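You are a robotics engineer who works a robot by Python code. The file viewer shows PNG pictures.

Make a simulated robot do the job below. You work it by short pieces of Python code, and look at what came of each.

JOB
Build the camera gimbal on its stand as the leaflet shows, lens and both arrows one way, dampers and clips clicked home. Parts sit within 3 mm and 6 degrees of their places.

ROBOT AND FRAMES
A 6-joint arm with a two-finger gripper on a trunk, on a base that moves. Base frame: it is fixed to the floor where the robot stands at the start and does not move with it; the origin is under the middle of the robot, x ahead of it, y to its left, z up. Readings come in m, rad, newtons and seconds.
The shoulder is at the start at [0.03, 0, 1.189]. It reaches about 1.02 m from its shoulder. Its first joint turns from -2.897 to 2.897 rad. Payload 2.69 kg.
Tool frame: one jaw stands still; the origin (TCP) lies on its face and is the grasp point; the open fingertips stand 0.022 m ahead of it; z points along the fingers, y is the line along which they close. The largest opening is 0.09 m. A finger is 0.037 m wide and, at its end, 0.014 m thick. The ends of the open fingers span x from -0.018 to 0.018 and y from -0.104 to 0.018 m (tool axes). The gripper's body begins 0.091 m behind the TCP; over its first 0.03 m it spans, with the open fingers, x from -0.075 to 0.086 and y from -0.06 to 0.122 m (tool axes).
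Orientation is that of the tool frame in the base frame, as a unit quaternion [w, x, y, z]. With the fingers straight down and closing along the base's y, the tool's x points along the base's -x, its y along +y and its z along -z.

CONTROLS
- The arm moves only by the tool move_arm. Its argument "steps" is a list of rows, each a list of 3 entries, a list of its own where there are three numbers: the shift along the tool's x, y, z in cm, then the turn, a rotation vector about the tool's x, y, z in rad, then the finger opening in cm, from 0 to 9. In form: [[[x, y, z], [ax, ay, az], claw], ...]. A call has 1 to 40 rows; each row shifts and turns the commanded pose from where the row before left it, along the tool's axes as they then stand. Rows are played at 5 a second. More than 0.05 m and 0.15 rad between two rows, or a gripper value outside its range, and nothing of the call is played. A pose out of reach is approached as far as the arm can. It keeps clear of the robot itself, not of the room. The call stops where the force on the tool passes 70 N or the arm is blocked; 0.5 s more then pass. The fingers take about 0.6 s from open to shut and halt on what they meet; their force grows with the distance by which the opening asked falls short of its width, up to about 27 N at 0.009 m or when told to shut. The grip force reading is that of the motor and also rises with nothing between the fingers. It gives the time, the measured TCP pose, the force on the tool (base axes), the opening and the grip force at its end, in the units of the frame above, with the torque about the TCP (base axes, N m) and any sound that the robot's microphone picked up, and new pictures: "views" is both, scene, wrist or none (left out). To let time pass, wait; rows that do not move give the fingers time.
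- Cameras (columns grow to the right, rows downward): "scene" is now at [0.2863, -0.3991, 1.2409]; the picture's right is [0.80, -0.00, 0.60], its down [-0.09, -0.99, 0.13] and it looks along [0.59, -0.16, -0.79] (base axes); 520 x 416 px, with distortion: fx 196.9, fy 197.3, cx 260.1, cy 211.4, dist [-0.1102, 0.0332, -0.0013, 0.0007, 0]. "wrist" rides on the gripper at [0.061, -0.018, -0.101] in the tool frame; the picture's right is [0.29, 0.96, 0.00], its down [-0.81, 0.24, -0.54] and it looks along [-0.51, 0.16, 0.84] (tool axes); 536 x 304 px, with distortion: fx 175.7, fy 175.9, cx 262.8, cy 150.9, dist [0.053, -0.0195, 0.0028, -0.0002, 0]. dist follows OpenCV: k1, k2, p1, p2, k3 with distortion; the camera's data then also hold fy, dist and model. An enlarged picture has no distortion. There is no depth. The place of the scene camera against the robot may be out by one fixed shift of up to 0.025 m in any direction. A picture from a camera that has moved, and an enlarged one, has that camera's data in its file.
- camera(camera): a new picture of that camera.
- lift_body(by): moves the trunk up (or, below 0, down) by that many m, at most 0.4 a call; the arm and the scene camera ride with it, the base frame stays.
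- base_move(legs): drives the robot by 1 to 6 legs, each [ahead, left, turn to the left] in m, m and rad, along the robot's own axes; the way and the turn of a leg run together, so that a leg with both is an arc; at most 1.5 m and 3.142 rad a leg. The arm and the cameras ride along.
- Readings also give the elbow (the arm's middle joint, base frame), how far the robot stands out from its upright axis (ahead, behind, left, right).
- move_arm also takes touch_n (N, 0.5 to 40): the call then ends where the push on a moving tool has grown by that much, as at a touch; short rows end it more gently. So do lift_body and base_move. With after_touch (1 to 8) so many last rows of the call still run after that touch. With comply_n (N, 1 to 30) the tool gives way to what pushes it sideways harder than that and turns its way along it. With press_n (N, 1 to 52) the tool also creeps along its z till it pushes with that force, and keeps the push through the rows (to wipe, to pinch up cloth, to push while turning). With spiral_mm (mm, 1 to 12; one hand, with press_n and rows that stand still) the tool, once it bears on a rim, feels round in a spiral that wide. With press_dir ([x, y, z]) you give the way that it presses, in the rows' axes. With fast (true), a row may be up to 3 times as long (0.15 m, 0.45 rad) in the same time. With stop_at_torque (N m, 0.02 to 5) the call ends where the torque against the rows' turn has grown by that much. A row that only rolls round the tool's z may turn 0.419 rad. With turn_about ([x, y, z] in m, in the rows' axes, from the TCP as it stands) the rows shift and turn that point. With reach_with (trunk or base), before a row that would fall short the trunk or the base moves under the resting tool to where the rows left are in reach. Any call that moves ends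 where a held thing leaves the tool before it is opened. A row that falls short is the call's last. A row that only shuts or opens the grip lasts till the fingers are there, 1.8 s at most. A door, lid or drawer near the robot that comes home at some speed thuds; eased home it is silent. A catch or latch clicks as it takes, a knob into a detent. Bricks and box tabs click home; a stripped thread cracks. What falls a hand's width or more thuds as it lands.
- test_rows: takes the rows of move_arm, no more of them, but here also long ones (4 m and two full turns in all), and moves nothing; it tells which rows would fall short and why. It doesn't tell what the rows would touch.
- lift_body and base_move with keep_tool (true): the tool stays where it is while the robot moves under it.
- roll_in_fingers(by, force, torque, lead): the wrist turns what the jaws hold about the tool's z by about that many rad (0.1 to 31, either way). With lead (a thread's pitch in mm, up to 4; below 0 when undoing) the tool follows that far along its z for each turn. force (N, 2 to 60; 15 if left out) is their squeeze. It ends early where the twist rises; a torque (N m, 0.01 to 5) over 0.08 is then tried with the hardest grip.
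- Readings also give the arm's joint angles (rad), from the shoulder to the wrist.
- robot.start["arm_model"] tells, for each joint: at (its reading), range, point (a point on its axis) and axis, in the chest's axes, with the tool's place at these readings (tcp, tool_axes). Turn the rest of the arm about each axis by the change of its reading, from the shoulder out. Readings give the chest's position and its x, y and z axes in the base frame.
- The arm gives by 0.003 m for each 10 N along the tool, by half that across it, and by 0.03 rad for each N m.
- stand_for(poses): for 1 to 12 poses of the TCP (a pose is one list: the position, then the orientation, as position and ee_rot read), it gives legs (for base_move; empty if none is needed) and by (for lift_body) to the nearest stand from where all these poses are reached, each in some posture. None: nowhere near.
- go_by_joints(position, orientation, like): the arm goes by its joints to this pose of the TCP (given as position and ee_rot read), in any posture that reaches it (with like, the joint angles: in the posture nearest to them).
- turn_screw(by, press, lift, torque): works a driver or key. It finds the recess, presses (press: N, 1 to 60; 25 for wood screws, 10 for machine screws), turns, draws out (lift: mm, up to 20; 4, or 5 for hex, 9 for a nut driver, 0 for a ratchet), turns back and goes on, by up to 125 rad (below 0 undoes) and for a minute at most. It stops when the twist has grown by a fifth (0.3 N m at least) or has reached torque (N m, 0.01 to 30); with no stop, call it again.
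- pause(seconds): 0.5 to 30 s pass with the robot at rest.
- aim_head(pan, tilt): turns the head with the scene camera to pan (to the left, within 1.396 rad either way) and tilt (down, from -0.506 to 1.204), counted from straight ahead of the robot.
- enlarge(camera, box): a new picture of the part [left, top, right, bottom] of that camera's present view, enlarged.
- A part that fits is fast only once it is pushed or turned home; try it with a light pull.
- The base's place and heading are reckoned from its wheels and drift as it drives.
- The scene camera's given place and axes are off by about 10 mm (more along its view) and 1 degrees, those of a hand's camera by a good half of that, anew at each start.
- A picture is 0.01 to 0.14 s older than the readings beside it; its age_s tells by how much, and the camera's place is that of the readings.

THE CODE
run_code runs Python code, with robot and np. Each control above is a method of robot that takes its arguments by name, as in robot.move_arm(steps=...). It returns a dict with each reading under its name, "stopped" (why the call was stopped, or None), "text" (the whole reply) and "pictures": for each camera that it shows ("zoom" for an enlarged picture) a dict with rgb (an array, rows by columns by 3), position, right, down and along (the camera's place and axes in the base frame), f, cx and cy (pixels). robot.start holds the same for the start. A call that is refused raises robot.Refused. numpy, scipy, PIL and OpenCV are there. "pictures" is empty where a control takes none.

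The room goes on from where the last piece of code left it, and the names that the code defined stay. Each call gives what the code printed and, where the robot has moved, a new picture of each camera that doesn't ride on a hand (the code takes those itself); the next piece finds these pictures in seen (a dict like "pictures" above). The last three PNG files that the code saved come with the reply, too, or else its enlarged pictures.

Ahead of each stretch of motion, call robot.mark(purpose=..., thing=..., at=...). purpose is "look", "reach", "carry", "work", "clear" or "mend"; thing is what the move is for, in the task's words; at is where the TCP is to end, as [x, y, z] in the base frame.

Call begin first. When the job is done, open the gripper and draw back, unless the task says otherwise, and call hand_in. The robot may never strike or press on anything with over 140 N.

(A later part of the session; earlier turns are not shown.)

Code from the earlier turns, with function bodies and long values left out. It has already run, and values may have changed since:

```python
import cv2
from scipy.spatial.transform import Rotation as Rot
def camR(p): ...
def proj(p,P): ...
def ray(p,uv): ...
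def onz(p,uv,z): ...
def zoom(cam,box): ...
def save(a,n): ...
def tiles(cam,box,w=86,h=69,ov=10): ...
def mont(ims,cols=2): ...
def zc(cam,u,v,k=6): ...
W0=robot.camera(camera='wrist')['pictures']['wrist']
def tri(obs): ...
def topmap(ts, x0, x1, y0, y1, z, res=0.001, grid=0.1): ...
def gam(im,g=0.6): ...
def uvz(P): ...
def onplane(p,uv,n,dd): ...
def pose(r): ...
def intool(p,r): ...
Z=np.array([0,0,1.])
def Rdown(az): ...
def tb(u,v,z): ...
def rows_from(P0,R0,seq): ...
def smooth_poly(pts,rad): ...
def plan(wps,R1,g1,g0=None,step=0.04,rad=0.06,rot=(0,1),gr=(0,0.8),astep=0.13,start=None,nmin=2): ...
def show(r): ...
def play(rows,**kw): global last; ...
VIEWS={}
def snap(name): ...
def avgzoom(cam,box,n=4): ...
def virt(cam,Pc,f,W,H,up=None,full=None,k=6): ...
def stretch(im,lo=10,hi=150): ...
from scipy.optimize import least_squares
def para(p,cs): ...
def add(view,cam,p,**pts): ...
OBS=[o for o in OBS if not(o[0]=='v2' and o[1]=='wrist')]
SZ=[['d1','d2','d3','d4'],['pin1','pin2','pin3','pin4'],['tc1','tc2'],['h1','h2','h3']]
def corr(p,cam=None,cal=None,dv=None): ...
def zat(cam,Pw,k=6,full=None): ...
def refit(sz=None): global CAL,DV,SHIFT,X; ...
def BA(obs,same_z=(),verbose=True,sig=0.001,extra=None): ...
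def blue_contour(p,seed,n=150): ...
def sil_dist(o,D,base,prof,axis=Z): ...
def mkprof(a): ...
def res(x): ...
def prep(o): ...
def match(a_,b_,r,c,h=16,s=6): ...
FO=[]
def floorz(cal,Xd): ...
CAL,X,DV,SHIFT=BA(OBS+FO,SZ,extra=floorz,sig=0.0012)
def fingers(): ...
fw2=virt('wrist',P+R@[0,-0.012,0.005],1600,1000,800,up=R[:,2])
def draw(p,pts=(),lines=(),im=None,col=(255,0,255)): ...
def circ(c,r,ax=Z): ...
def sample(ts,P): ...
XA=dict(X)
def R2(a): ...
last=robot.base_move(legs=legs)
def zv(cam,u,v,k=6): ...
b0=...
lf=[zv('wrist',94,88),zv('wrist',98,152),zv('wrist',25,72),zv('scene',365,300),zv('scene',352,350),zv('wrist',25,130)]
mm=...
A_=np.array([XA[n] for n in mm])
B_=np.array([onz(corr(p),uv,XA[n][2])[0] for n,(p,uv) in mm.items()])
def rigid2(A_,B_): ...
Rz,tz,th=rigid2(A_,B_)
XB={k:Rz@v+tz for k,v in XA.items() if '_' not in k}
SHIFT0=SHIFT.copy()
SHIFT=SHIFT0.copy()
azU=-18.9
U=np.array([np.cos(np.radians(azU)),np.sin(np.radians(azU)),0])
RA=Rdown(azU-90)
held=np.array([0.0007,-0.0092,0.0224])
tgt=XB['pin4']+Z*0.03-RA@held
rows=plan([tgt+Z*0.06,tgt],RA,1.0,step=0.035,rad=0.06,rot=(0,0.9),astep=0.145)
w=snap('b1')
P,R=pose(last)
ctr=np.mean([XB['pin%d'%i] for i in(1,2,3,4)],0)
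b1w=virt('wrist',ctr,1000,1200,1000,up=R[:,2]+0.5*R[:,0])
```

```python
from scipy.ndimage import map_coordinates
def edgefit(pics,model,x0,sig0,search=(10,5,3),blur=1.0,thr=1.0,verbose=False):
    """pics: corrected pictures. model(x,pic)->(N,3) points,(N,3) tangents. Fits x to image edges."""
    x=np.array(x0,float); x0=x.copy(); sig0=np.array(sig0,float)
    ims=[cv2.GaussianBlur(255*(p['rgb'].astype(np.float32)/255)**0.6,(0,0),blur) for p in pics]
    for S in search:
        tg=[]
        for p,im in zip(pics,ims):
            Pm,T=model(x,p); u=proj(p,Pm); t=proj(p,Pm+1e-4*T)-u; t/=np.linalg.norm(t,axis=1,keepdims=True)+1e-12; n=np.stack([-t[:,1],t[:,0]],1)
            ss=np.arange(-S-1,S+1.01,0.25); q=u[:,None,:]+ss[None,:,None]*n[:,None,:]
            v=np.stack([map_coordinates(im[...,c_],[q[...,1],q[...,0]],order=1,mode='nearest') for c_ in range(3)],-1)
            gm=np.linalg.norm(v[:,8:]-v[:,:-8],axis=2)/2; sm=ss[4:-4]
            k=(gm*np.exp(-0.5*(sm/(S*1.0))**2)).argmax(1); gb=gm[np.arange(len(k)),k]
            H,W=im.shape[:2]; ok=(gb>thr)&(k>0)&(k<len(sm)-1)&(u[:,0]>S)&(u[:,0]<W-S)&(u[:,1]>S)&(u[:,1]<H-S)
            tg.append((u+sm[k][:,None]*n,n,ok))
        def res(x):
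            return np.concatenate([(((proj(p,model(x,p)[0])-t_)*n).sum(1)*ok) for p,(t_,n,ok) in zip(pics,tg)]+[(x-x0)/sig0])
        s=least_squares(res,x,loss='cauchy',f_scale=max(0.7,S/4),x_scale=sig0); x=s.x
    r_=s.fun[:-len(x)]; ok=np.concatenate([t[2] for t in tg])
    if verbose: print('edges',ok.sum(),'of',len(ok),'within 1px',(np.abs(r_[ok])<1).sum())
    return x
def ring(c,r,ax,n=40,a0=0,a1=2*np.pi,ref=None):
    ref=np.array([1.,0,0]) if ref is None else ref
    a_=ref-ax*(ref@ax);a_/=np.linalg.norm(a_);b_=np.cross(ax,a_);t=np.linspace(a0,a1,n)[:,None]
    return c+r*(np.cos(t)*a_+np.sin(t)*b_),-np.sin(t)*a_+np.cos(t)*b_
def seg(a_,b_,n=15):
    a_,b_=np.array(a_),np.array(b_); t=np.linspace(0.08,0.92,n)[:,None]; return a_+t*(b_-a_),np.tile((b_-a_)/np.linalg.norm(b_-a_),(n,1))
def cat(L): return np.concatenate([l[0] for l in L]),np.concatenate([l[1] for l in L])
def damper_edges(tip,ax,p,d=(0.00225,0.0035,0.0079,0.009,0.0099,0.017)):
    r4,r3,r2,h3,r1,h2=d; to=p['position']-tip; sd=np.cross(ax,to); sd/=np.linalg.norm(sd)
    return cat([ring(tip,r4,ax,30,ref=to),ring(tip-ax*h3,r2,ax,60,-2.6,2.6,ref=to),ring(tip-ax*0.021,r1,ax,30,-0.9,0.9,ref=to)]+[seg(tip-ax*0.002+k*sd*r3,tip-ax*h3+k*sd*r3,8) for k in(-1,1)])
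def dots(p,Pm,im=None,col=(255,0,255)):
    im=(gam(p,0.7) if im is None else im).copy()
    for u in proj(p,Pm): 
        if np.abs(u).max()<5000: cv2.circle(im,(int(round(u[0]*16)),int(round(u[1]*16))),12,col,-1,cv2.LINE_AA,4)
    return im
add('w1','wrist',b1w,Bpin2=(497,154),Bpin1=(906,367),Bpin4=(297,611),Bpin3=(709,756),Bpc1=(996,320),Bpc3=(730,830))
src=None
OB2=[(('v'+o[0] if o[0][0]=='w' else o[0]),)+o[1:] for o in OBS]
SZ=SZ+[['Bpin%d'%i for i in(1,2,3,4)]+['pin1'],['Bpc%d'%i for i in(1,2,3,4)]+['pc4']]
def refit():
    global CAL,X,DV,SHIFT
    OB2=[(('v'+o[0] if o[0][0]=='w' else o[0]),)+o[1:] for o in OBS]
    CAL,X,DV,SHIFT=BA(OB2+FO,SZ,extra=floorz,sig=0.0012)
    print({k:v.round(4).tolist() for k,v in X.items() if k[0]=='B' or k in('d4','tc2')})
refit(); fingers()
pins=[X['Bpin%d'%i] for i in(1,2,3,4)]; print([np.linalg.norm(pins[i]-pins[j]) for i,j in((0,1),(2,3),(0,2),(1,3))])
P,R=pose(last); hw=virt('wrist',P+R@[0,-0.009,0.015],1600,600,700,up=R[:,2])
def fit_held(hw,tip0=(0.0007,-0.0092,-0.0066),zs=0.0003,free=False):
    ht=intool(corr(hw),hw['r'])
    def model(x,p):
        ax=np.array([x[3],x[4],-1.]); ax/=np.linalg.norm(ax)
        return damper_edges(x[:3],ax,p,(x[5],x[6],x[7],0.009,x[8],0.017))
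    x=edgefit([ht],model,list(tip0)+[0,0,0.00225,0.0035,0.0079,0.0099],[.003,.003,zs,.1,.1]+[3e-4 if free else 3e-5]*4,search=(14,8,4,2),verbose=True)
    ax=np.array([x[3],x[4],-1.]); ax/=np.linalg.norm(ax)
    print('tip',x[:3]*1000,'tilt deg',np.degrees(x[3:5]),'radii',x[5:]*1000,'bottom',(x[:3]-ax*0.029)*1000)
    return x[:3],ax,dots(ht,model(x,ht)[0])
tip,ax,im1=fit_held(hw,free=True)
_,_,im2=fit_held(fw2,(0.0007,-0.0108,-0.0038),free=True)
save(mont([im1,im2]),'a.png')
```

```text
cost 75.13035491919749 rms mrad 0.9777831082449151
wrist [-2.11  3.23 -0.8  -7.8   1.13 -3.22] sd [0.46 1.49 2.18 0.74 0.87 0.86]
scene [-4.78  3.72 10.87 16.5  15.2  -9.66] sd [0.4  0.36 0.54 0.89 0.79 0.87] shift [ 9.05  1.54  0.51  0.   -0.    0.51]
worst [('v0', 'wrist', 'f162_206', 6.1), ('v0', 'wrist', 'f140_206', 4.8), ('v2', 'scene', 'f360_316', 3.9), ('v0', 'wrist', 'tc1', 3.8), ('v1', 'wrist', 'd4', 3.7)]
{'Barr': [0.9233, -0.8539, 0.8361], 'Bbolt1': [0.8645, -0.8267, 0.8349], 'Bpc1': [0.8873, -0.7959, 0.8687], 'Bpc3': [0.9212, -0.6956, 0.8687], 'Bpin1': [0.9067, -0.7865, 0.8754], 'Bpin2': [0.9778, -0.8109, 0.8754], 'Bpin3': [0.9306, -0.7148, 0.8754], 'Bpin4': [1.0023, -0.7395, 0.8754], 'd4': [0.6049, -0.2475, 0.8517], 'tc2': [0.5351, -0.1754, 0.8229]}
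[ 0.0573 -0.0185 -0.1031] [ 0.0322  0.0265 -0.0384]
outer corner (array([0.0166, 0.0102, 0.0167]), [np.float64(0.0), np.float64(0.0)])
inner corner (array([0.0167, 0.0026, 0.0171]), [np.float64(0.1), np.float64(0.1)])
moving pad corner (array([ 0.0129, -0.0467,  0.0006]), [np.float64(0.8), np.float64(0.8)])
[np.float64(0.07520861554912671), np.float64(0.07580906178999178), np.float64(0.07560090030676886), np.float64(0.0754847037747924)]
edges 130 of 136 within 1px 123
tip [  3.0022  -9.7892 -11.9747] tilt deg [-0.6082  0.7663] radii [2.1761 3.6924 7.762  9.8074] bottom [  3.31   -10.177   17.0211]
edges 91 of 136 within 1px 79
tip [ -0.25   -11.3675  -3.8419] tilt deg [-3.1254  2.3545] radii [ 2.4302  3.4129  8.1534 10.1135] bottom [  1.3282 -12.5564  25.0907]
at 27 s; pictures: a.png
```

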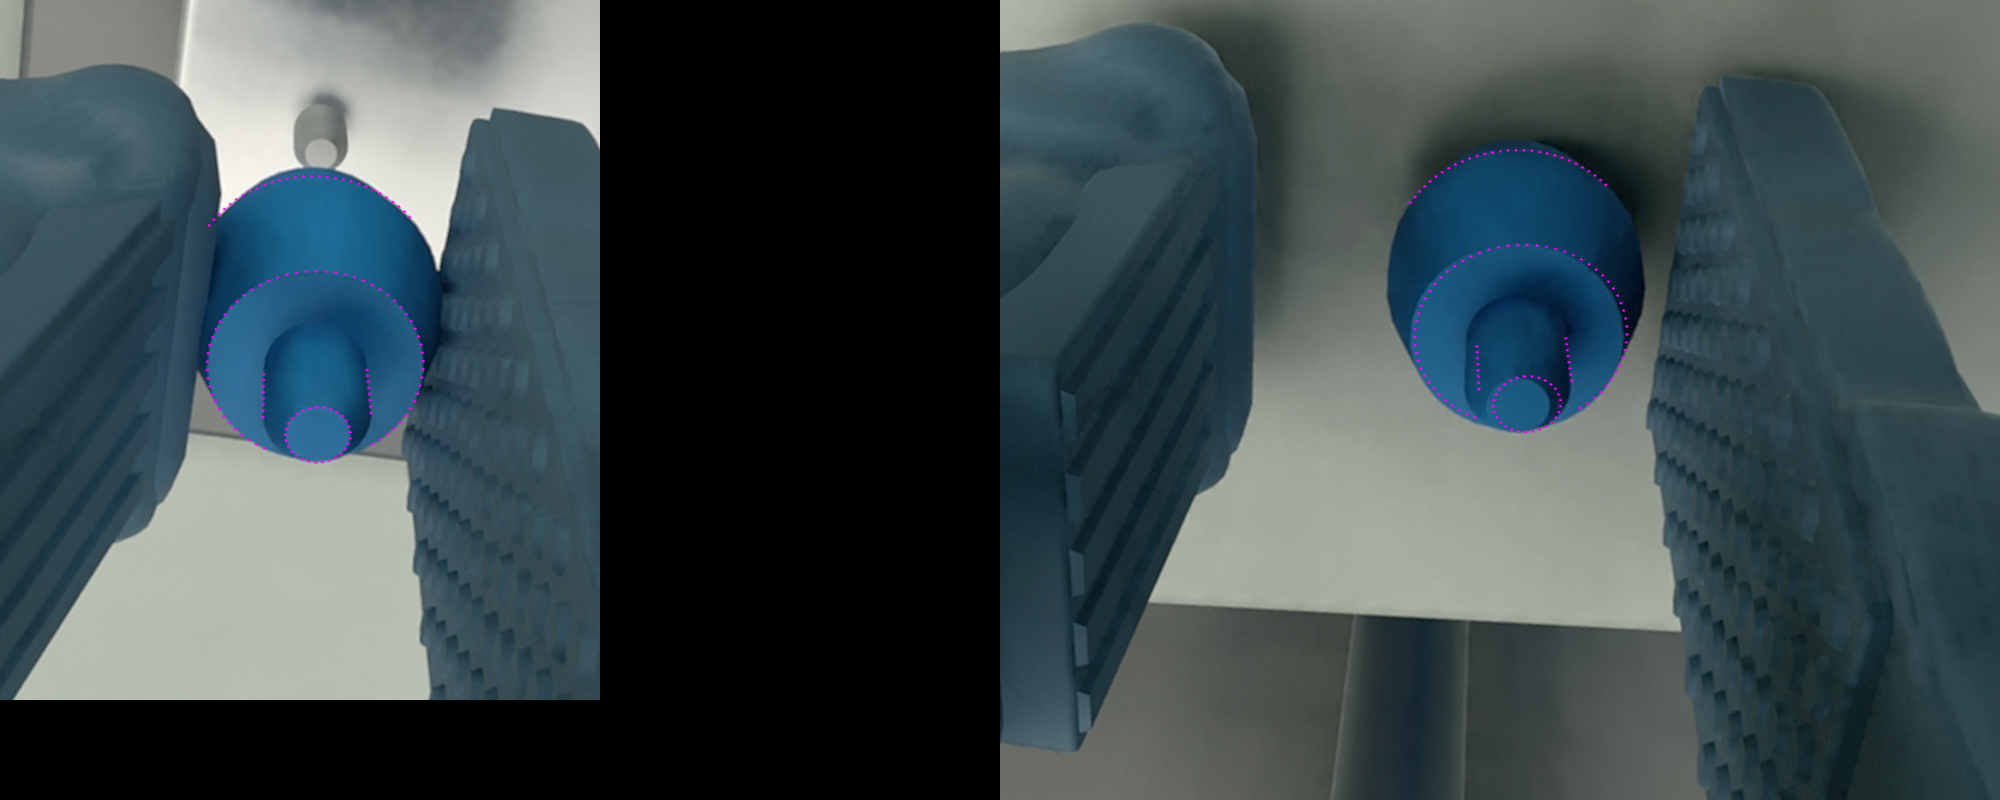

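```python
def edgefit(pics,model,x0,sig0,search=(10,5,3),blur=1.0,thr=1.0,verbose=False):
    x=np.array(x0,float); x0=x.copy(); sig0=np.array(sig0,float)
    ims=[cv2.GaussianBlur(255*(p['rgb'].astype(np.float32)/255)**0.6,(0,0),blur) for p in pics]
    for S in search:
        tg=[]
        for p,im in zip(pics,ims):
            Pm,T=model(x,p); u=proj(p,Pm); t=proj(p,Pm+1e-4*T)-u; t/=np.linalg.norm(t,axis=1,keepdims=True)+1e-12; n=np.stack([-t[:,1],t[:,0]],1)
            ss=np.arange(-S-1,S+1.01,0.25); q=u[:,None,:]+ss[None,:,None]*n[:,None,:]
            v=np.stack([map_coordinates(im[...,c_],[q[...,1],q[...,0]],order=1,mode='nearest') for c_ in range(3)],-1)
            gm=np.linalg.norm(v[:,8:]-v[:,:-8],axis=2)/2; sm=ss[4:-4]
            k=(gm*np.exp(-0.5*(sm/(S*1.0))**2)).argmax(1); gb=gm[np.arange(len(k)),k]
            H,W=im.shape[:2]; ok=(gb>thr)&(k>0)&(k<len(sm)-1)&(u[:,0]>S)&(u[:,0]<W-S)&(u[:,1]>S)&(u[:,1]<H-S)&(v.sum(2).min(1)>5)
            if 'mask' in p: ok&=p['mask'][np.clip(u[:,1].astype(int),0,H-1),np.clip(u[:,0].astype(int),0,W-1)]>0
            tg.append((u+sm[k][:,None]*n,n,ok))
        fs_=max(0.8,S/3)
        def raw(x): return np.concatenate([(((proj(p,model(x,p)[0])-t_)*n).sum(1)*ok) for p,(t_,n,ok) in zip(pics,tg)])
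        def res(x):
            r_=raw(x); return np.r_[np.sign(r_)*fs_*np.sqrt(np.log1p((r_/fs_)**2))/fs_,(x-x0)/sig0]
        s=least_squares(res,x,x_scale=sig0); x=s.x
    r_=raw(x); ok=np.concatenate([t[2] for t in tg])
    if verbose: print('edges',ok.sum(),'of',len(ok),'within 1px',(np.abs(r_[ok])<1).sum())
    return x
def damper_edges(tip,ax,p,d):
    r4,r3,r2,h3,r0,r1=d; to=p['position']-tip; sd=np.cross(ax,to); sd/=np.linalg.norm(sd)
    return cat([ring(tip,r4,ax,30,ref=to),ring(tip-ax*h3,r2,ax,60,-2.6,2.6,ref=to),ring(tip-ax*0.029,r0,ax,15,-0.5,0.5,ref=to),ring(tip-ax*0.021,r1,ax,8,0.8,1.2,ref=to),ring(tip-ax*0.021,r1,ax,8,-1.2,-0.8,ref=to)]+[seg(tip-ax*0.002+k*sd*r3,tip-ax*h3+k*sd*r3,8) for k in(-1,1)])
q=corr(fw2); t0=onz(q,(518,404),X['d4'][2])[0]
m_=lambda x,p: damper_edges(np.r_[x[:2],t0[2]],Z,p,x[2:])
x=edgefit([q],m_,[t0[0],t0[1],0.0023,0.0039,0.008,0.009,0.008,0.010],[.002,.002]+[5e-4]*6,search=(6,4,2,2),verbose=True); DD=x[2:]; print(x[:2],DD*1000)
im2=dots(q,m_(x,q)[0])
def fit_held(hw,tip0,zs=0.0002,search=(10,6,4,2)):
    ht=intool(corr(hw),hw['r'])
    def model(x,p):
        ax=np.array([x[3],x[4],-1.]); ax/=np.linalg.norm(ax)
        return damper_edges(x[:3],ax,p,DD)
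    x=edgefit([ht],model,list(tip0)+[0,0],[.003,.003,zs,.1,.1],search=search,verbose=True)
    ax=np.array([x[3],x[4],-1.]); ax/=np.linalg.norm(ax)
    print('tip',x[:3]*1000,'tilt deg',np.degrees(x[3:5]),'bottom',(x[:3]-ax*0.029)*1000)
    return x[:3],ax,dots(ht,model(x,ht)[0])
for zs_ in(0.005,1e-5):
    tip,ax,im1=fit_held(hw,(0.0001,-0.0095,-0.0072),zs_)
    print('bottom - pin',(R.T@(P+R@(tip-ax*0.029)-X['Bpin4']))*1000, (R.T@(P+R@(tip-ax*0.029)-onz(corr(b1w),(297,611),0.875)[0]))*1000)
save(mont([im1,im2]),'a.png')
```

```text
edges 136 of 137 within 1px 132
[ 0.6051 -0.2476] [ 2.2811  3.8986  8.1665  9.715   8.568  10.6635]
edges 136 of 137 within 1px 132
tip [ 0.0992 -9.2874 -7.1574] tilt deg [0.2588 0.5911] bottom [-0.0317 -9.5865 21.8408]
bottom - pin [  0.5552  -1.1353 -27.0243] [  0.6859  -1.226  -27.4378]
edges 136 of 137 within 1px 132
tip [ 0.122  -9.2914 -7.1998] tilt deg [0.2654 0.597 ] bottom [-0.0124 -9.5935 21.7984]
bottom - pin [  0.5745  -1.1423 -27.0667] [  0.7053  -1.2329 -27.4802]
at 27 s; pictures: a.png
```

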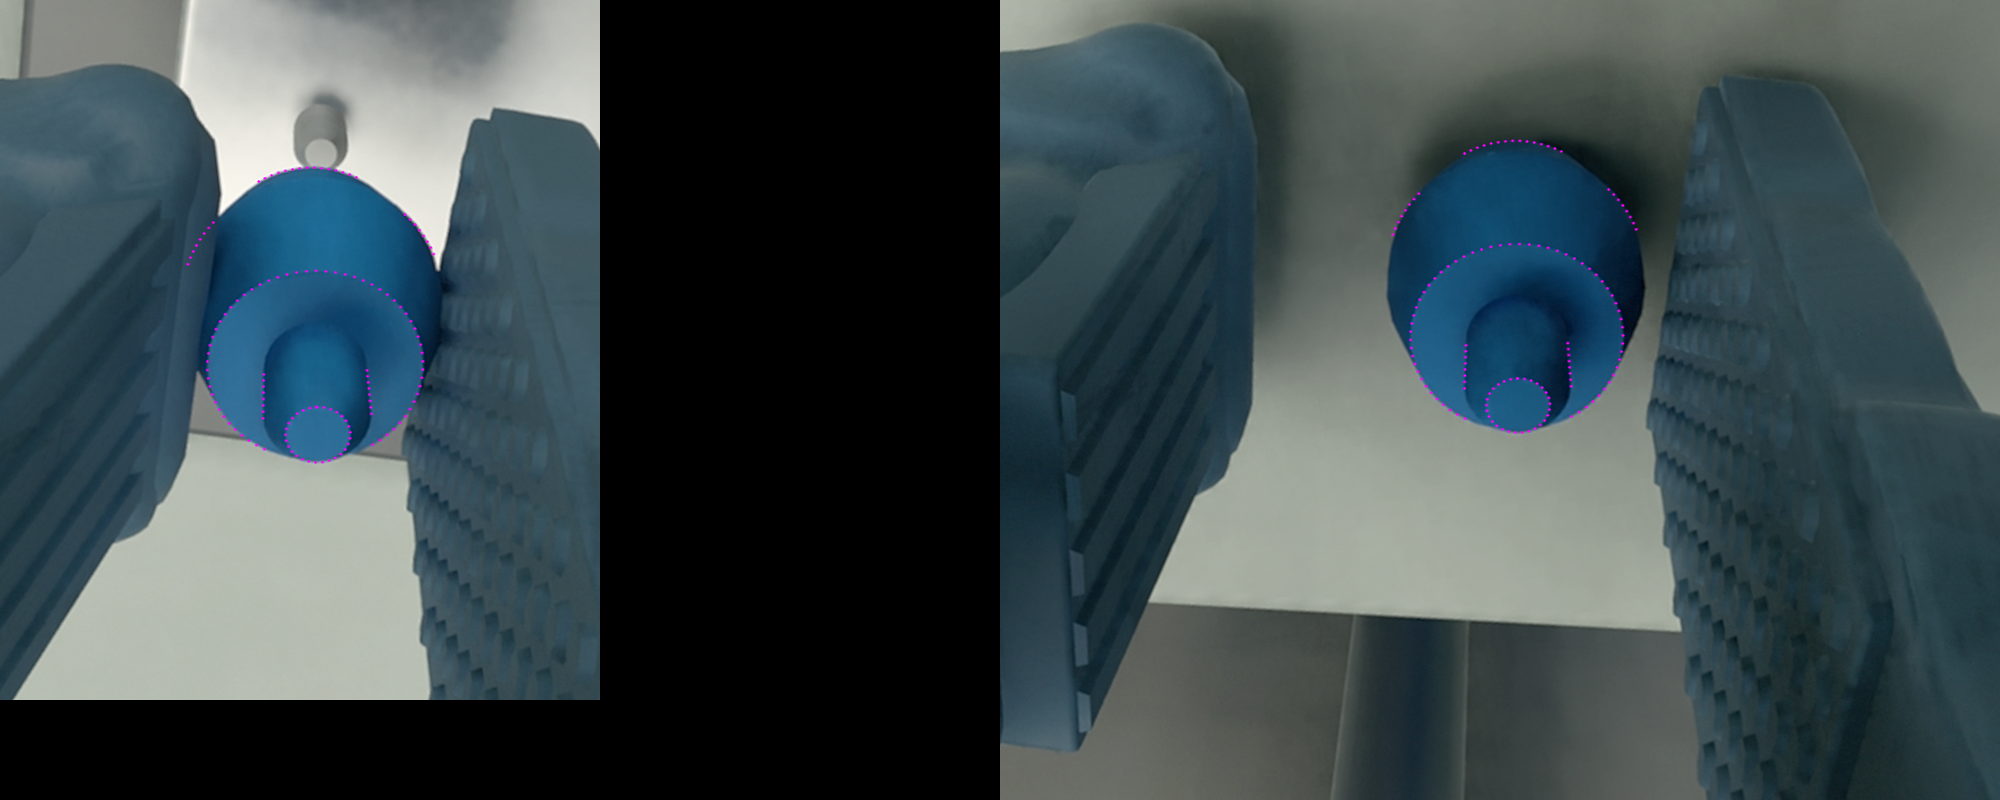

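```python
ms=[intool(v['full'],v['r']) for v in VIEWS.values()]+[intool(W0,robot.start)]
MP=np.mean([m['position'] for m in ms],0); MR=Rot.from_matrix([camR(m) for m in ms]).mean().as_matrix(); print(MP,np.std([m['position'] for m in ms],0))
def wpose(p=None):
    p=p or robot.camera(camera='wrist')['pictures']['wrist']; p=p.get('base',p)
    R=Rot.from_matrix(camR(p)).as_matrix()@MR.T; return p['position']-R@MP,R
def intool2(p):
    P,R=wpose(p); q=corr(p); q['position']=R.T@(q['position']-P)
    for k in('right','down','along'): q[k]=R.T@q[k]
    return q
def fit_held(hw,tip0,zs=0.002,search=(12,8,4,2)):
    ht=intool2(hw)
    def model(x,p):
        ax=np.array([x[3],x[4],-1.]); ax/=np.linalg.norm(ax)
        return damper_edges(x[:3],ax,p,DD)
    x=edgefit([ht],model,list(tip0)+[0,0],[.003,.003,zs,.1,.1],search=search,verbose=True)
    ax=np.array([x[3],x[4],-1.]); ax/=np.linalg.norm(ax)
    print('tip',x[:3]*1000,'tilt deg',np.degrees(x[3:5]),'bottom',(x[:3]-ax*0.030)*1000)
    return x[:3],ax,dots(ht,model(x,ht)[0])
tip,ax,_=fit_held(hw,tip); held=tip-ax*0.030
PIN={i:onz(corr(b1w),uv,0.875)[0] for i,uv in {2:(497,154),1:(906,367),4:(297,611),3:(709,756)}.items()}
def go(wps,R1,g1,g0=None,kw={},**k):
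    return play(plan(wps,R1,g1,g0,start=wpose(),**k),**kw)
go([PIN[4]+Z*0.003-RA@held],RA,1.0,step=0.008)
def pin_check(ids,k=6):
    full=robot.camera(camera='wrist')['pictures']['wrist']; out=[];ims=[]
    for i in ids:
        p=zat('wrist',PIN[i],full=full); q=corr(p)
        m_=lambda x,p_: ring(PIN[i]+np.r_[x[:2],0],x[2],Z,30)
        x=edgefit([q],m_,[0,0,0.0017],[.002,.002,1e-4],search=(6,3,2)); out.append(x[:2]); ims.append(dots(q,m_(x,q)[0]))
    print('pins seen off by mm',(np.array(out)*1000).round(2).tolist()); return np.array(out),ims
o_,ims=pin_check([1,2,3]); save(mont(ims,3),'a.png')
P,R=wpose(); print('bottom - pin (tool axes, mm)',R.T@(P+R@held-PIN[4])*1000)
```

```text
[ 0.0604 -0.0173 -0.1007] [0.0004 0.0006 0.0007]
edges 136 of 137 within 1px 132
tip [-0.4418 -8.6898 -6.7243] tilt deg [0.2278 0.7098] bottom [-0.561  -9.0614 23.2731]
t 28.8 pos [ 0.9929 -0.7361  0.9   ] az -108.80 z-axis [ 0.0033  0.0023 -1.    ] F [0.2, 0.3, -0.6] T [0.01, -0.02, -0.02] w 0.0178 gf 25.5 stopped None
    joint angles: [0.48, 0.967, 0.0, 1.414, -0.002, 0.752, -0.48]
    joints allow a turn about the tool's z of: [3.491, -2.443]
pins seen off by mm [[0.06, -0.64], [-0.29, 0.14], [-0.26, 0.32]]
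bottom - pin (tool axes, mm) [-0.8069 -0.4601 -3.3169]
at 29 s; pictures: scene, a.png
```

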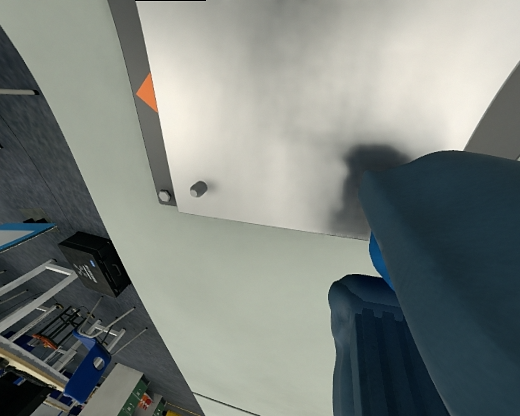

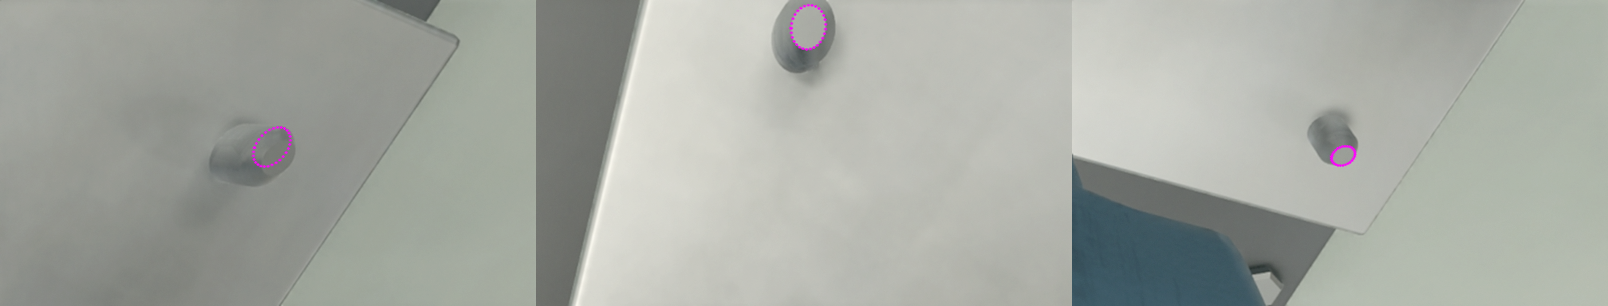

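```python
for i in range(2):
    P,R=wpose(); print(P,R[:,2],R.T@(P+R@held-PIN[4])*1000)
r_=robot.camera(camera='wrist'); print(r_['text'])
er=R.T@(P+R@held-PIN[4])
robot.mark(purpose='work',thing='damper',at=(P-Z*0.0105).tolist())
rows=[[[-er[0]*80,-er[1]*80,0.15],[0,0,0],1.0]]+[[[0,0,0.15],[0,0,0],1.0]]*7
play(rows,touch_n=5)
P,R=wpose(); print('bottom - pin (tool axes, mm)',R.T@(P+R@held-PIN[4])*1000)
```

```text
[ 0.9942 -0.7364  0.9016] [ 0.0025  0.0019 -1.    ] [-0.8069 -0.4601 -3.3169]
[ 0.9942 -0.7364  0.9016] [ 0.0025  0.0019 -1.    ] [-0.8069 -0.4601 -3.3169]
taken
t 30.9 pos [ 0.9922 -0.7365  0.8944] az -108.80 z-axis [ 0.0033  0.0023 -1.    ] F [1.0, 0.7, 0.3] T [-0.01, -0.01, -0.01] w 0.0178 gf 25.5 stopped stopped in row 8: the force on the tool changed by as much as was asked; the commanded pose now lies on the row's line, as far along as the tool got
    joint angles: [0.48, 0.979, 0.0, 1.414, -0.002, 0.74, -0.48]
    joints allow a turn about the tool's z of: [3.491, -2.443]
    stopped in row 8: the force on the tool changed by as much as was asked; the commanded pose now lies on the row's line, as far along as the tool got
bottom - pin (tool axes, mm) [-1.2318 -0.6068  5.0796]
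at 31 s; pictures: scene
```

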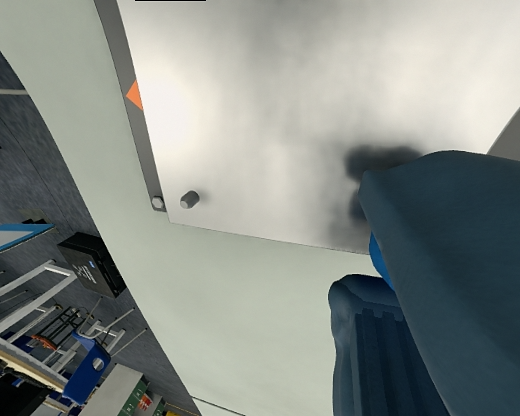

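```python
print(P,R[:,2])
o_,ims=pin_check([1,2,3])
hw=virt('wrist',P+R@[0,-0.009,0.015],1600,600,700,up=R[:,2])
tip2,ax2,im=fit_held(hw,tip)
save(mont(ims,3),'a.png'); save(im,'b.png')
```

```text
[ 0.9944 -0.736   0.8932] [ 0.004   0.0034 -1.    ]
pins seen off by mm [[0.63, 0.45], [0.26, 0.51], [1.24, 0.24]]
edges 135 of 137 within 1px 132
tip [-0.454  -8.6909 -6.6685] tilt deg [0.222  0.6996] bottom [-0.5702 -9.0571 23.329 ]
at 31 s; pictures: a.png, b.png
```

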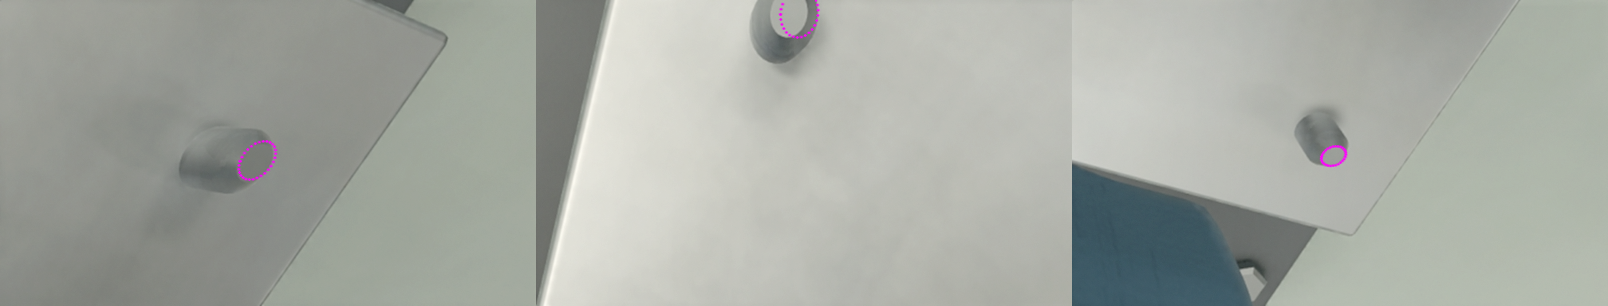

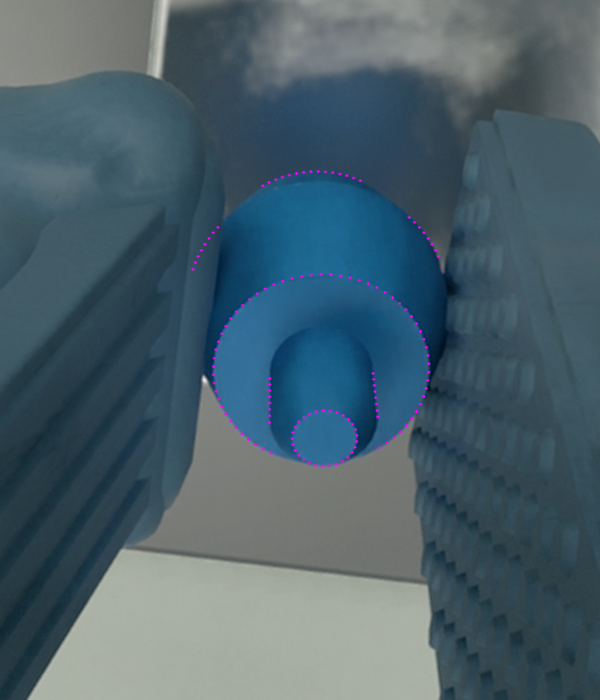

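```python
still=lambda g,n=1:[[[0,0,0],[0,0,0],g]]*n
play(still(1.0,3),press_n=18)
P,R=wpose(); print('bottom - pin (tool axes, mm)',R.T@(P+R@held-PIN[4])*1000)
hw=virt('wrist',P+R@[0,-0.009,0.015],1600,600,700,up=R[:,2])
tip2,ax2,im=fit_held(hw,tip); save(im,'b.png')
```

```text
t 31.7 pos [ 0.9926 -0.7356  0.8881] az -108.80 z-axis [ 0.0053  0.0063 -1.    ] F [-0.1, 2.5, 13.3] T [0.04, 0.11, 0.06] w 0.0178 gf 26.1 stopped None
    mean force: [0.67, 2.45, 7.28]
    joint angles: [0.48, 0.991, 0.0, 1.408, 0.002, 0.731, -0.483]
    joints allow a turn about the tool's z of: [3.491, -2.443]
    heard: snap
bottom - pin (tool axes, mm) [-0.3927  0.1343  9.8539]
edges 134 of 137 within 1px 131
tip [-0.4954 -8.7347 -6.7108] tilt deg [0.2272 0.547 ] bottom [-0.6144 -9.0211 23.2876]
at 32 s; pictures: scene, b.png
```

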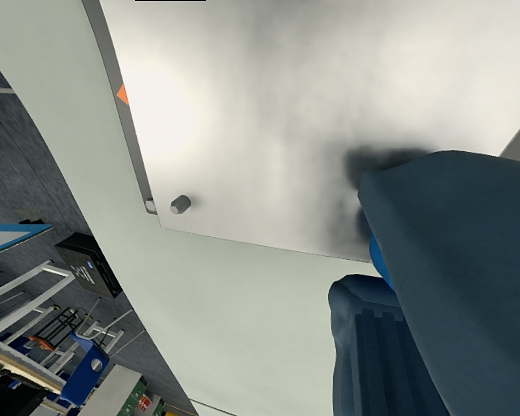

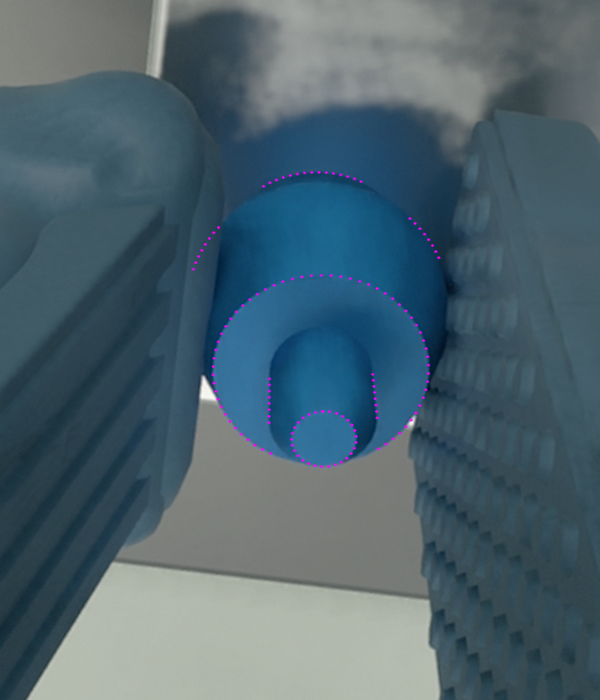

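```python
play([[[0,0,-0.15],[0,0,0],1.0]]*3+still(1.0,2))
P,R=wpose(); print('bottom - pin (tool axes, mm)',R.T@(P+R@held-PIN[4])*1000); print(last.keys())
```

```text
t 32.8 pos [ 0.9927 -0.7355  0.8881] az -108.80 z-axis [ 0.0042  0.0079 -1.    ] F [1.4, 3.7, 4.3] T [0.09, 0.04, 0.06] w 0.0178 gf 25.7 stopped None
    mean force: [1.23, 3.84, 4.94]
    joint angles: [0.482, 0.988, 0.0, 1.41, 0.003, 0.731, -0.485]
    joints allow a turn about the tool's z of: [3.491, -2.443]
bottom - pin (tool axes, mm) [-0.3903  0.0898  9.8804]
dict_keys(['stopped', 'text', 'time', 'position', 'ee_rot', 'force', 'mean force', 'torque', 'gripper_width', 'grip_force', 'joint angles', 'elbow', "joints allow a turn about the tool's z of", 'trunk travel left (down, up)', 'robot x, y, heading', 'stands out', 'chest position', 'chest axes', 'head pan, tilt', 'pictures'])
at 33 s; pictures: scene
```

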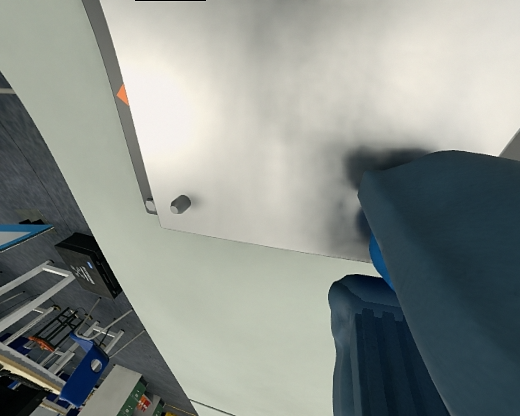

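```python
play([[[-0.03,0,-0.13],[0,0,0],1.0]]*2+still(1.0,2))
P,R=wpose(); print('bottom - pin (tool axes, mm)',R.T@(P+R@held-PIN[4])*1000)
print({k:uvz(XB[k]).round(3).tolist() for k in('d1','d2','d3','btn','h1','h2','h3','pin4')})
```

```text
t 33.7 pos [ 0.9928 -0.7355  0.8882] az -108.64 z-axis [ 0.0009  0.0056 -1.    ] F [2.0, 2.2, -1.6] T [0.09, 0.06, 0.05] w 0.0178 gf 25.3 stopped None
    mean force: [1.41, 2.71, -1.03]
    joint angles: [0.48, 0.986, 0.0, 1.412, 0.003, 0.733, -0.485]
    joints allow a turn about the tool's z of: [3.491, -2.443]
bottom - pin (tool axes, mm) [-1.5192  1.0195 10.1557]
{'d1': [[0.035, 0.076, 0.851]], 'd2': [[0.155, 0.105, 0.851]], 'd3': [[0.045, 0.254, 0.851]], 'btn': [[0.182, 0.21, 0.865]], 'h1': [[0.347, 0.061, 0.841]], 'h2': [[0.411, 0.019, 0.841]], 'h3': [[0.39, 0.124, 0.841]], 'pin4': [[0.653, 0.225, 0.873]]}
at 34 s; pictures: scene
```

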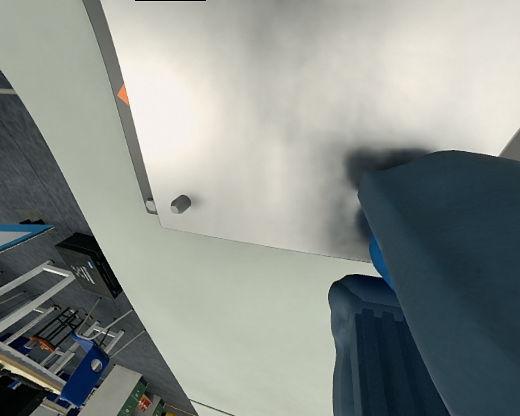

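```python
play([[[0,0,-0.12],[0,0,0],1.0]]+still(1.0,2))
if last['mean force'][2]<-2.5:
    P,R=pose(last)
    g=XB['d3']+RA@[0,0.013,0]; g[2]=0.892
    robot.mark(purpose='clear',thing='damper',at=(P+Z*0.05).tolist())
    play([[[0,0,0.05],[0,0,0],2.6],[[0,0.12,0],[0,0,0],3.2],[[0,0.08,-0.5],[0,0,0],3.2],[[0,0,-1.5],[0,0,0],3.2],[[0,0,-2],[0,0,0],3.2]])
    robot.mark(purpose='reach',thing='damper',at=[g[0],g[1],0.845])
    P,R=pose(last)
    go([np.r_[P[:2]-U[:2]*0.03,0.975],np.r_[g[:2]+U[:2]*0.03,0.975],g],RA,3.2,step=0.045,rad=0.08)
    w=snap('b2'); save(cv2.resize(gam(w,0.8),None,fx=2,fy=2,interpolation=cv2.INTER_CUBIC),'a.png')
```

```text
t 34.4 pos [ 0.9928 -0.7355  0.8882] az -108.80 z-axis [-0.0007  0.0044 -1.    ] F [2.3, 3.3, -3.8] T [0.09, 0.1, 0.07] w 0.0185 gf 25.6 stopped None
    mean force: [1.79, 3.41, -3.67]
    joint angles: [0.48, 0.986, 0.0, 1.414, 0.003, 0.733, -0.485]
    joints allow a turn about the tool's z of: [3.491, -2.443]
t 37.0 pos [ 0.9911 -0.7367  0.93  ] az -108.80 z-axis [ 0.0077  0.003  -1.    ] F [0.1, 0.2, 0.2] T [0.0, -0.04, 0.03] w 0.0318 gf 0.1 stopped None
    joint angles: [0.476, 0.915, 0.0, 1.431, -0.007, 0.785, -0.473]
    joints allow a turn about the tool's z of: [3.491, -2.443]
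t 41.7 pos [ 0.4251 -0.5091  0.8959] az -108.80 z-axis [-0.0056  0.0009 -1.    ] F [-0.4, -1.1, -0.2] T [0.04, 0.0, 0.0] w 0.0318 gf 0.1 stopped None
    joint angles: [-0.475, 1.047, 0.0, 1.255, 0.007, 0.834, 0.471]
    joints allow a turn about the tool's z of: [2.443, -3.491]
at 42 s; pictures: scene, a.png
```

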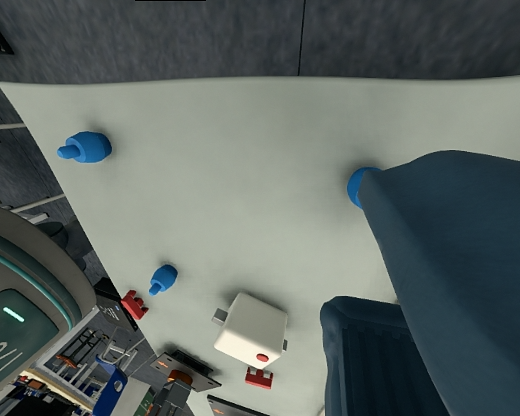

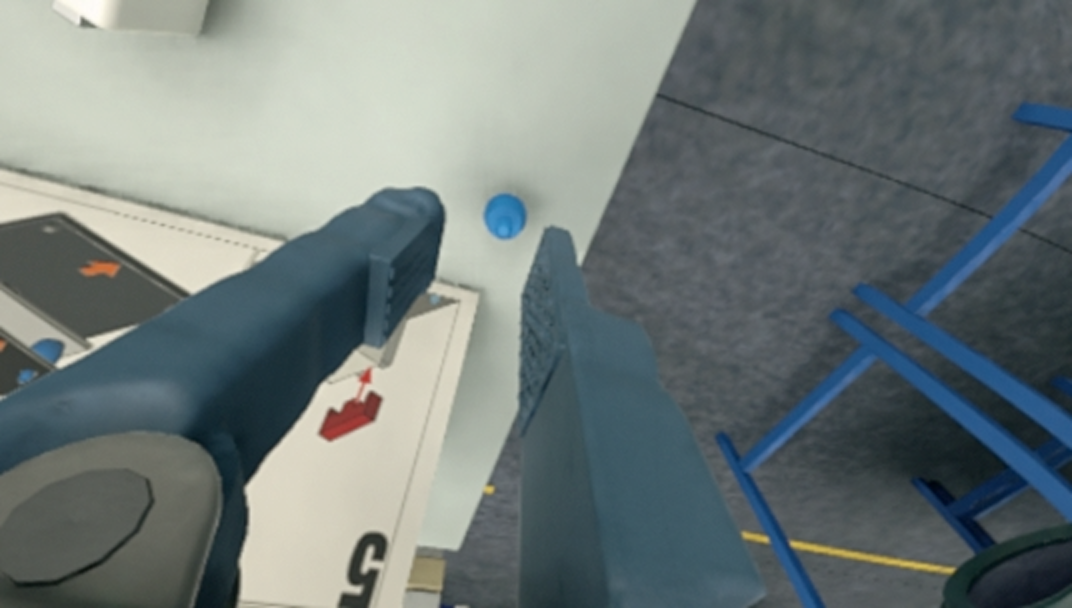

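```python
def find_damper(guess):
    P,R=wpose(); p=virt('wrist',guess-Z*0.012,1600,500,500,up=R[:,2]); q=corr(p)
    im=cv2.GaussianBlur(p['rgb'].astype(np.float32),(0,0),1)
    m_=lambda x,p_: damper_edges(x[:3],Z,p_,DD)
    best=None
    g_=255*(im/255)**0.6; gm=np.sqrt((cv2.Sobel(g_,-1,1,0)**2+cv2.Sobel(g_,-1,0,1)**2).sum(2)); gm=cv2.GaussianBlur(np.minimum(gm,40),(0,0),1.5)
    E=m_(guess,q)[0]
    for dx in np.arange(-.006,.0061,.0003):
        for dy in np.arange(-.006,.0061,.0003):
            u=proj(q,E+[dx,dy,0]); sc=map_coordinates(gm,[u[:,1],u[:,0]],order=1).sum()
            if best is None or sc>best[0]: best=(sc,dx,dy)
    x=edgefit([q],m_,guess+[best[1],best[2],0],[.003,.003,.001],search=(5,3,2,2),verbose=True)
    print('damper',x,'in tool',R.T@(x-P)*1000)
    return x,dots(q,m_(x,q)[0])
d3,im=find_damper(XB['d3']); save(im,'a.png')
b2=[zv('scene',85,148),zv('scene',150,295),zv('scene',250,330,5),zv('scene',180,385),zv('scene',255,380),zv('wrist',176,208)]
save(mont(b2,3),'b.png')
```

```text
edges 137 of 137 within 1px 133
damper [ 0.4351 -0.5124  0.8498] in tool [ -1.3671 -11.0796  45.2448]
at 42 s; pictures: a.png, b.png
```

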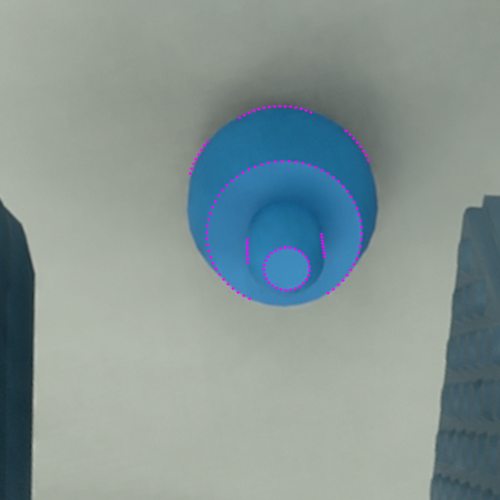

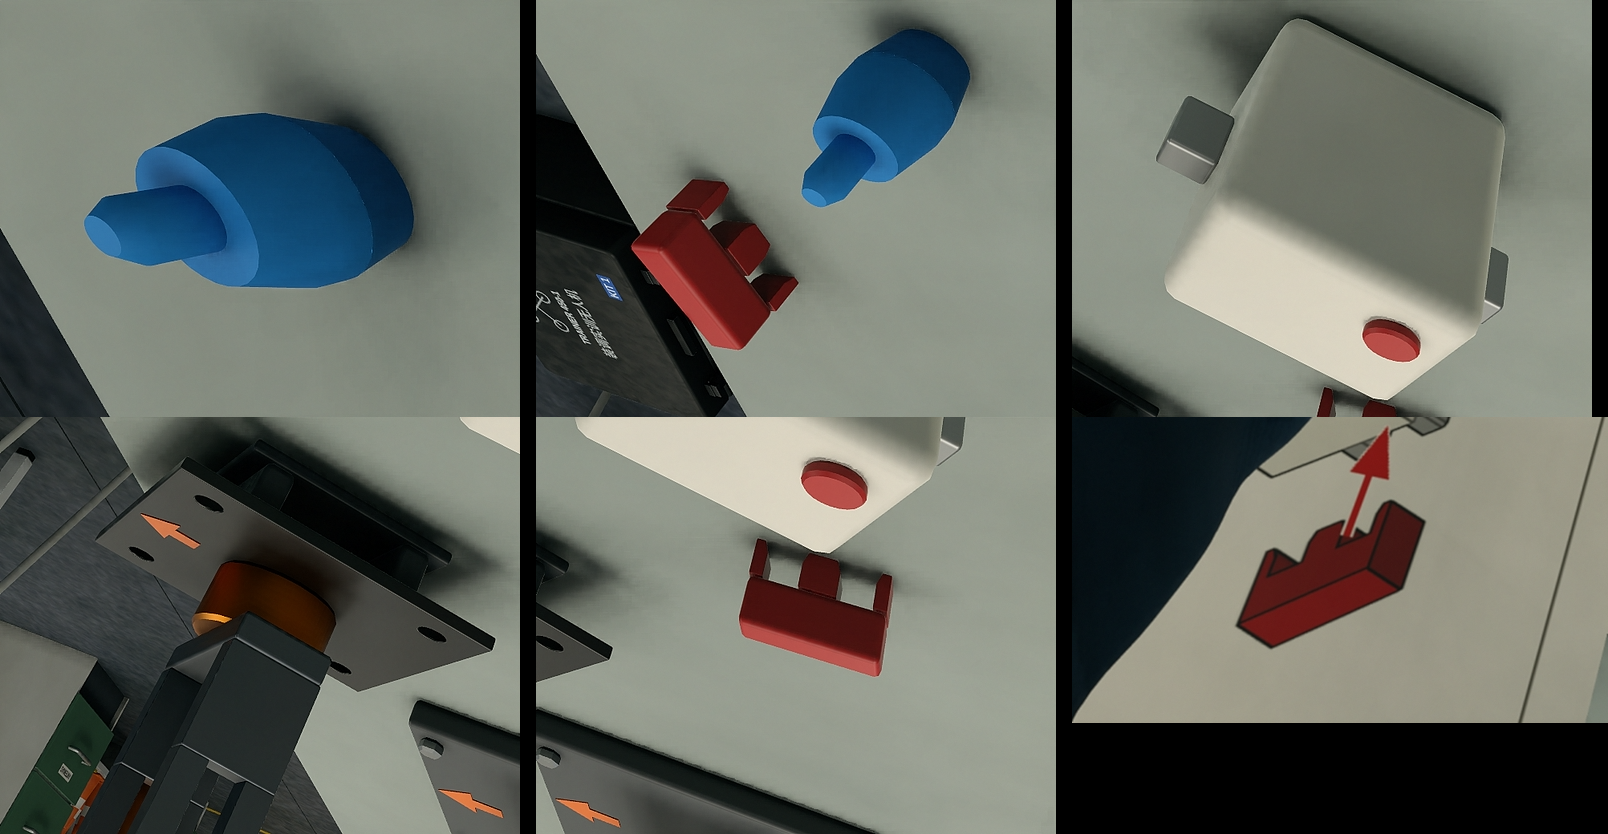

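```python
def est():
    P1,R1=wpose(); P2,R2_=pose(last)
    return (P1+P2)/2,Rot.from_matrix([R1,R2_]).mean().as_matrix()
def blend(Ra,Rb,k): return Ra@Rot.from_rotvec(k*Rot.from_matrix(Ra.T@Rb).as_rotvec()).as_matrix()
RC=blend(RA,est()[1],0.6)
def go(wps,R1,g1,g0=None,kw={},pre=[],post=[],gain=0.25,**k):
    global RC
    P,R=est(); RC=blend(RC,R,gain)
    for r_ in pre: P=P+RC@np.array(r_[0])/100
    rows=pre+plan(wps,R1,g1,g0,start=(P,RC),**k)+post
    RC=R1.copy(); return play(rows,**kw)
def grasp_damper(d):
    g=d-RA@[0,-0.0115,-0.005]
    go([g+Z*0.02+RA@[0,0.0012,0],g],RA,3.2,step=0.014,rad=0.02)
    x,im=find_damper(d); P,R=wpose(); t=R.T@(x-P)
    c_=np.array([0,t[1]+0.0103,t[2]+0.0062])*100; print('corr cm',c_)
    assert np.abs(c_).max()<0.4
    play([[(c_/2).tolist(),[0,0,0],2.7],[(c_/2).tolist(),[0,0,0],2.3],[[0,0,0],[0,0,0],1.9],[[0,0,0],[0,0,0],1.0]])
    P,R=wpose(); hw=virt('wrist',P+R@[0,-0.009,0.015],1600,600,700,up=R[:,2])
    t=R.T@(x-P); return fit_held(hw,(t[0],-0.0088,t[2]),search=(16,10,6,3,2))
tip,ax,im=grasp_damper(d3); held=tip-ax*0.030; save(im,'a.png')
```

```text
t 43.4 pos [ 0.425  -0.5083  0.8441] az -108.80 z-axis [-0.0056  0.0009 -1.    ] F [-0.3, 0.5, 0.5] T [0.03, 0.01, -0.01] w 0.0318 gf 0.0 stopped None
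    joint angles: [-0.475, 1.138, 0.0, 1.222, 0.007, 0.778, 0.469]
    joints allow a turn about the tool's z of: [2.443, -3.491]
edges 137 of 137 within 1px 133
damper [ 0.436  -0.5117  0.8517] in tool [ -0.7411 -11.0767  -7.3106]
corr cm [ 0.     -0.0777 -0.1111]
t 45.1 pos [ 0.4243 -0.5101  0.8452] az -108.96 z-axis [ 0.  0. -1.] F [-0.6, 0.9, 0.3] T [0.0, 0.01, 0.01] w 0.0186 gf 24.6 stopped None
    mean force: [0.69, 0.11, 0.37]
    joint angles: [-0.476, 1.134, 0.0, 1.225, -0.003, 0.778, 0.48]
    joints allow a turn about the tool's z of: [2.443, -3.491]
edges 131 of 137 within 1px 125
tip [-0.3672 -8.159  -7.0212] tilt deg [0.057  2.1433] bottom [-0.397  -9.2804 22.9578]
at 45 s; pictures: scene, a.png
```

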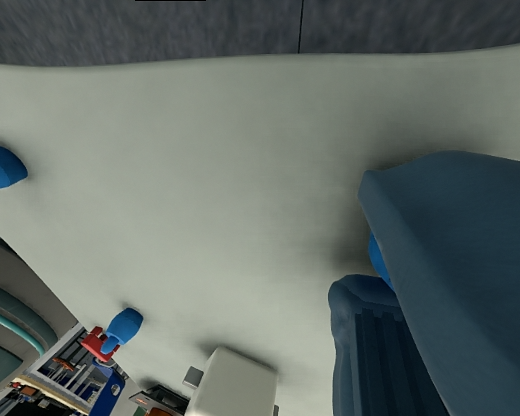

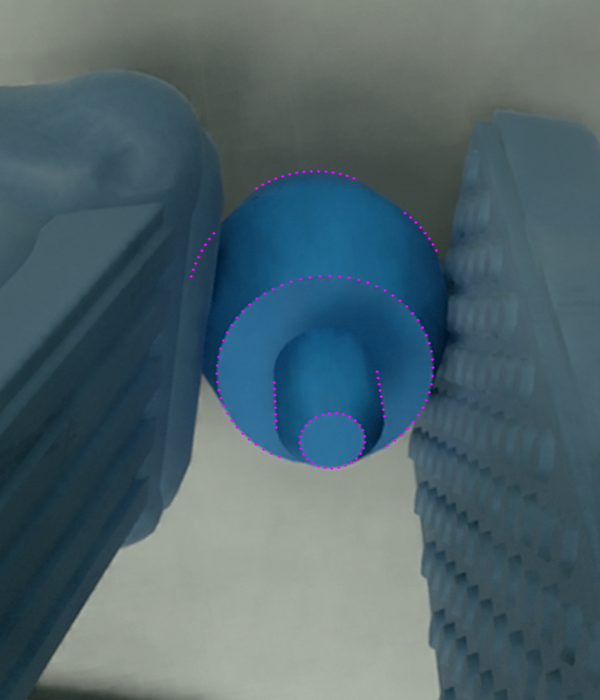

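```python
def upright(R0,ax):
    a_=R0@ax; return Rot.from_rotvec(np.cross(a_,Z)).as_matrix()@R0
def carry_damper(i):
    global RP
    RP=upright(RA,ax); P,R=est()
    tgt=PIN[i]+Z*0.028-RP@held
    robot.mark(purpose='carry',thing='damper',at=(tgt-Z*0.038).tolist())
    dr=tgt-P; dr[2]=0; dr/=np.linalg.norm(dr)
    go([np.r_[P[:2],0.975],np.r_[(tgt-dr*0.01)[:2],0.985],tgt],RP,1.0,step=0.045,rad=0.07)
def coarse(q,E,rng=0.005,st=0.0003,axes=(0,1)):
    g_=255*(cv2.GaussianBlur(q['rgb'].astype(np.float32),(0,0),1)/255)**0.6; gm=np.sqrt((cv2.Sobel(g_,-1,1,0)**2+cv2.Sobel(g_,-1,0,1)**2).sum(2)); gm=cv2.GaussianBlur(np.minimum(gm,40),(0,0),1.5)
    best=None
    for dx in np.arange(-rng,rng*1.01,st):
        for dy in np.arange(-rng,rng*1.01,st):
            u=proj(q,E+[dx,dy,0]); sc=map_coordinates(gm,[u[:,1],u[:,0]],order=1).sum()
            if best is None or sc>best[0]: best=(sc,dx,dy)
    return np.array([best[1],best[2],0])
def pin_edges(top,p):
    to=p['position']-top; sd=np.cross(Z,to); sd/=np.linalg.norm(sd)
    return [ring(top,0.0017,Z,24,ref=to),ring(top-Z*0.0025,0.003,Z,10,1.7,4.6,ref=to)]+[seg(top-Z*0.003+k*sd*0.003,top-Z*0.008+k*sd*0.003,5) for k in(-1,1)]
def see_pins(ids):
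    P,R=wpose(); c_=np.mean([PIN[i] for i in ids],0)
    p=virt('wrist',c_,1100,1200,900,up=R[:,2]+0.5*R[:,0]); q=corr(p)
    m_=lambda x,p_: cat(sum([pin_edges(PIN[i]+x[:3],p_) for i in ids],[]))
    x=edgefit([q],m_,coarse(q,m_(np.zeros(3),q)[0],0.004),[.003,.003,.0008],search=(5,3,2,2),verbose=True)
    print('stand offset mm',x*1000); return x,dots(q,m_(x,q)[0],p['rgb']),p
carry_damper(3)
off,im,b3w=see_pins([1,3]); save(im,'a.png')
P,R=wpose(); hw=virt('wrist',P+R@[0,-0.009,0.015],1600,600,700,up=R[:,2]); tip,ax,im=fit_held(hw,tip); held=tip-ax*0.030
print('bottom - pin',R.T@(P+R@held-PIN[3]-off)*1000,'axis',R@ax)
```

```text
t 49.9 pos [ 0.9222 -0.7123  0.925 ] az -108.64 z-axis [-0.033   0.0083 -0.9994] F [0.6, -0.2, 0.2] T [-0.02, -0.03, 0.03] w 0.0186 gf 24.5 stopped None
    joint angles: [0.384, 0.876, 0.0, 1.532, 0.047, 0.745, -0.421]
    joints allow a turn about the tool's z of: [3.316, -2.443]
edges 73 of 88 within 1px 50
stand offset mm [-0.1743  0.3514  0.0246]
edges 132 of 137 within 1px 126
tip [-0.3834 -8.1532 -7.0382] tilt deg [0.1758 2.1229] bottom [-0.4754 -9.264  22.9411]
bottom - pin [ -0.1861   0.8702 -27.172 ] axis [-0.0032  0.0002  1.    ]
at 50 s; pictures: scene, a.png
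```

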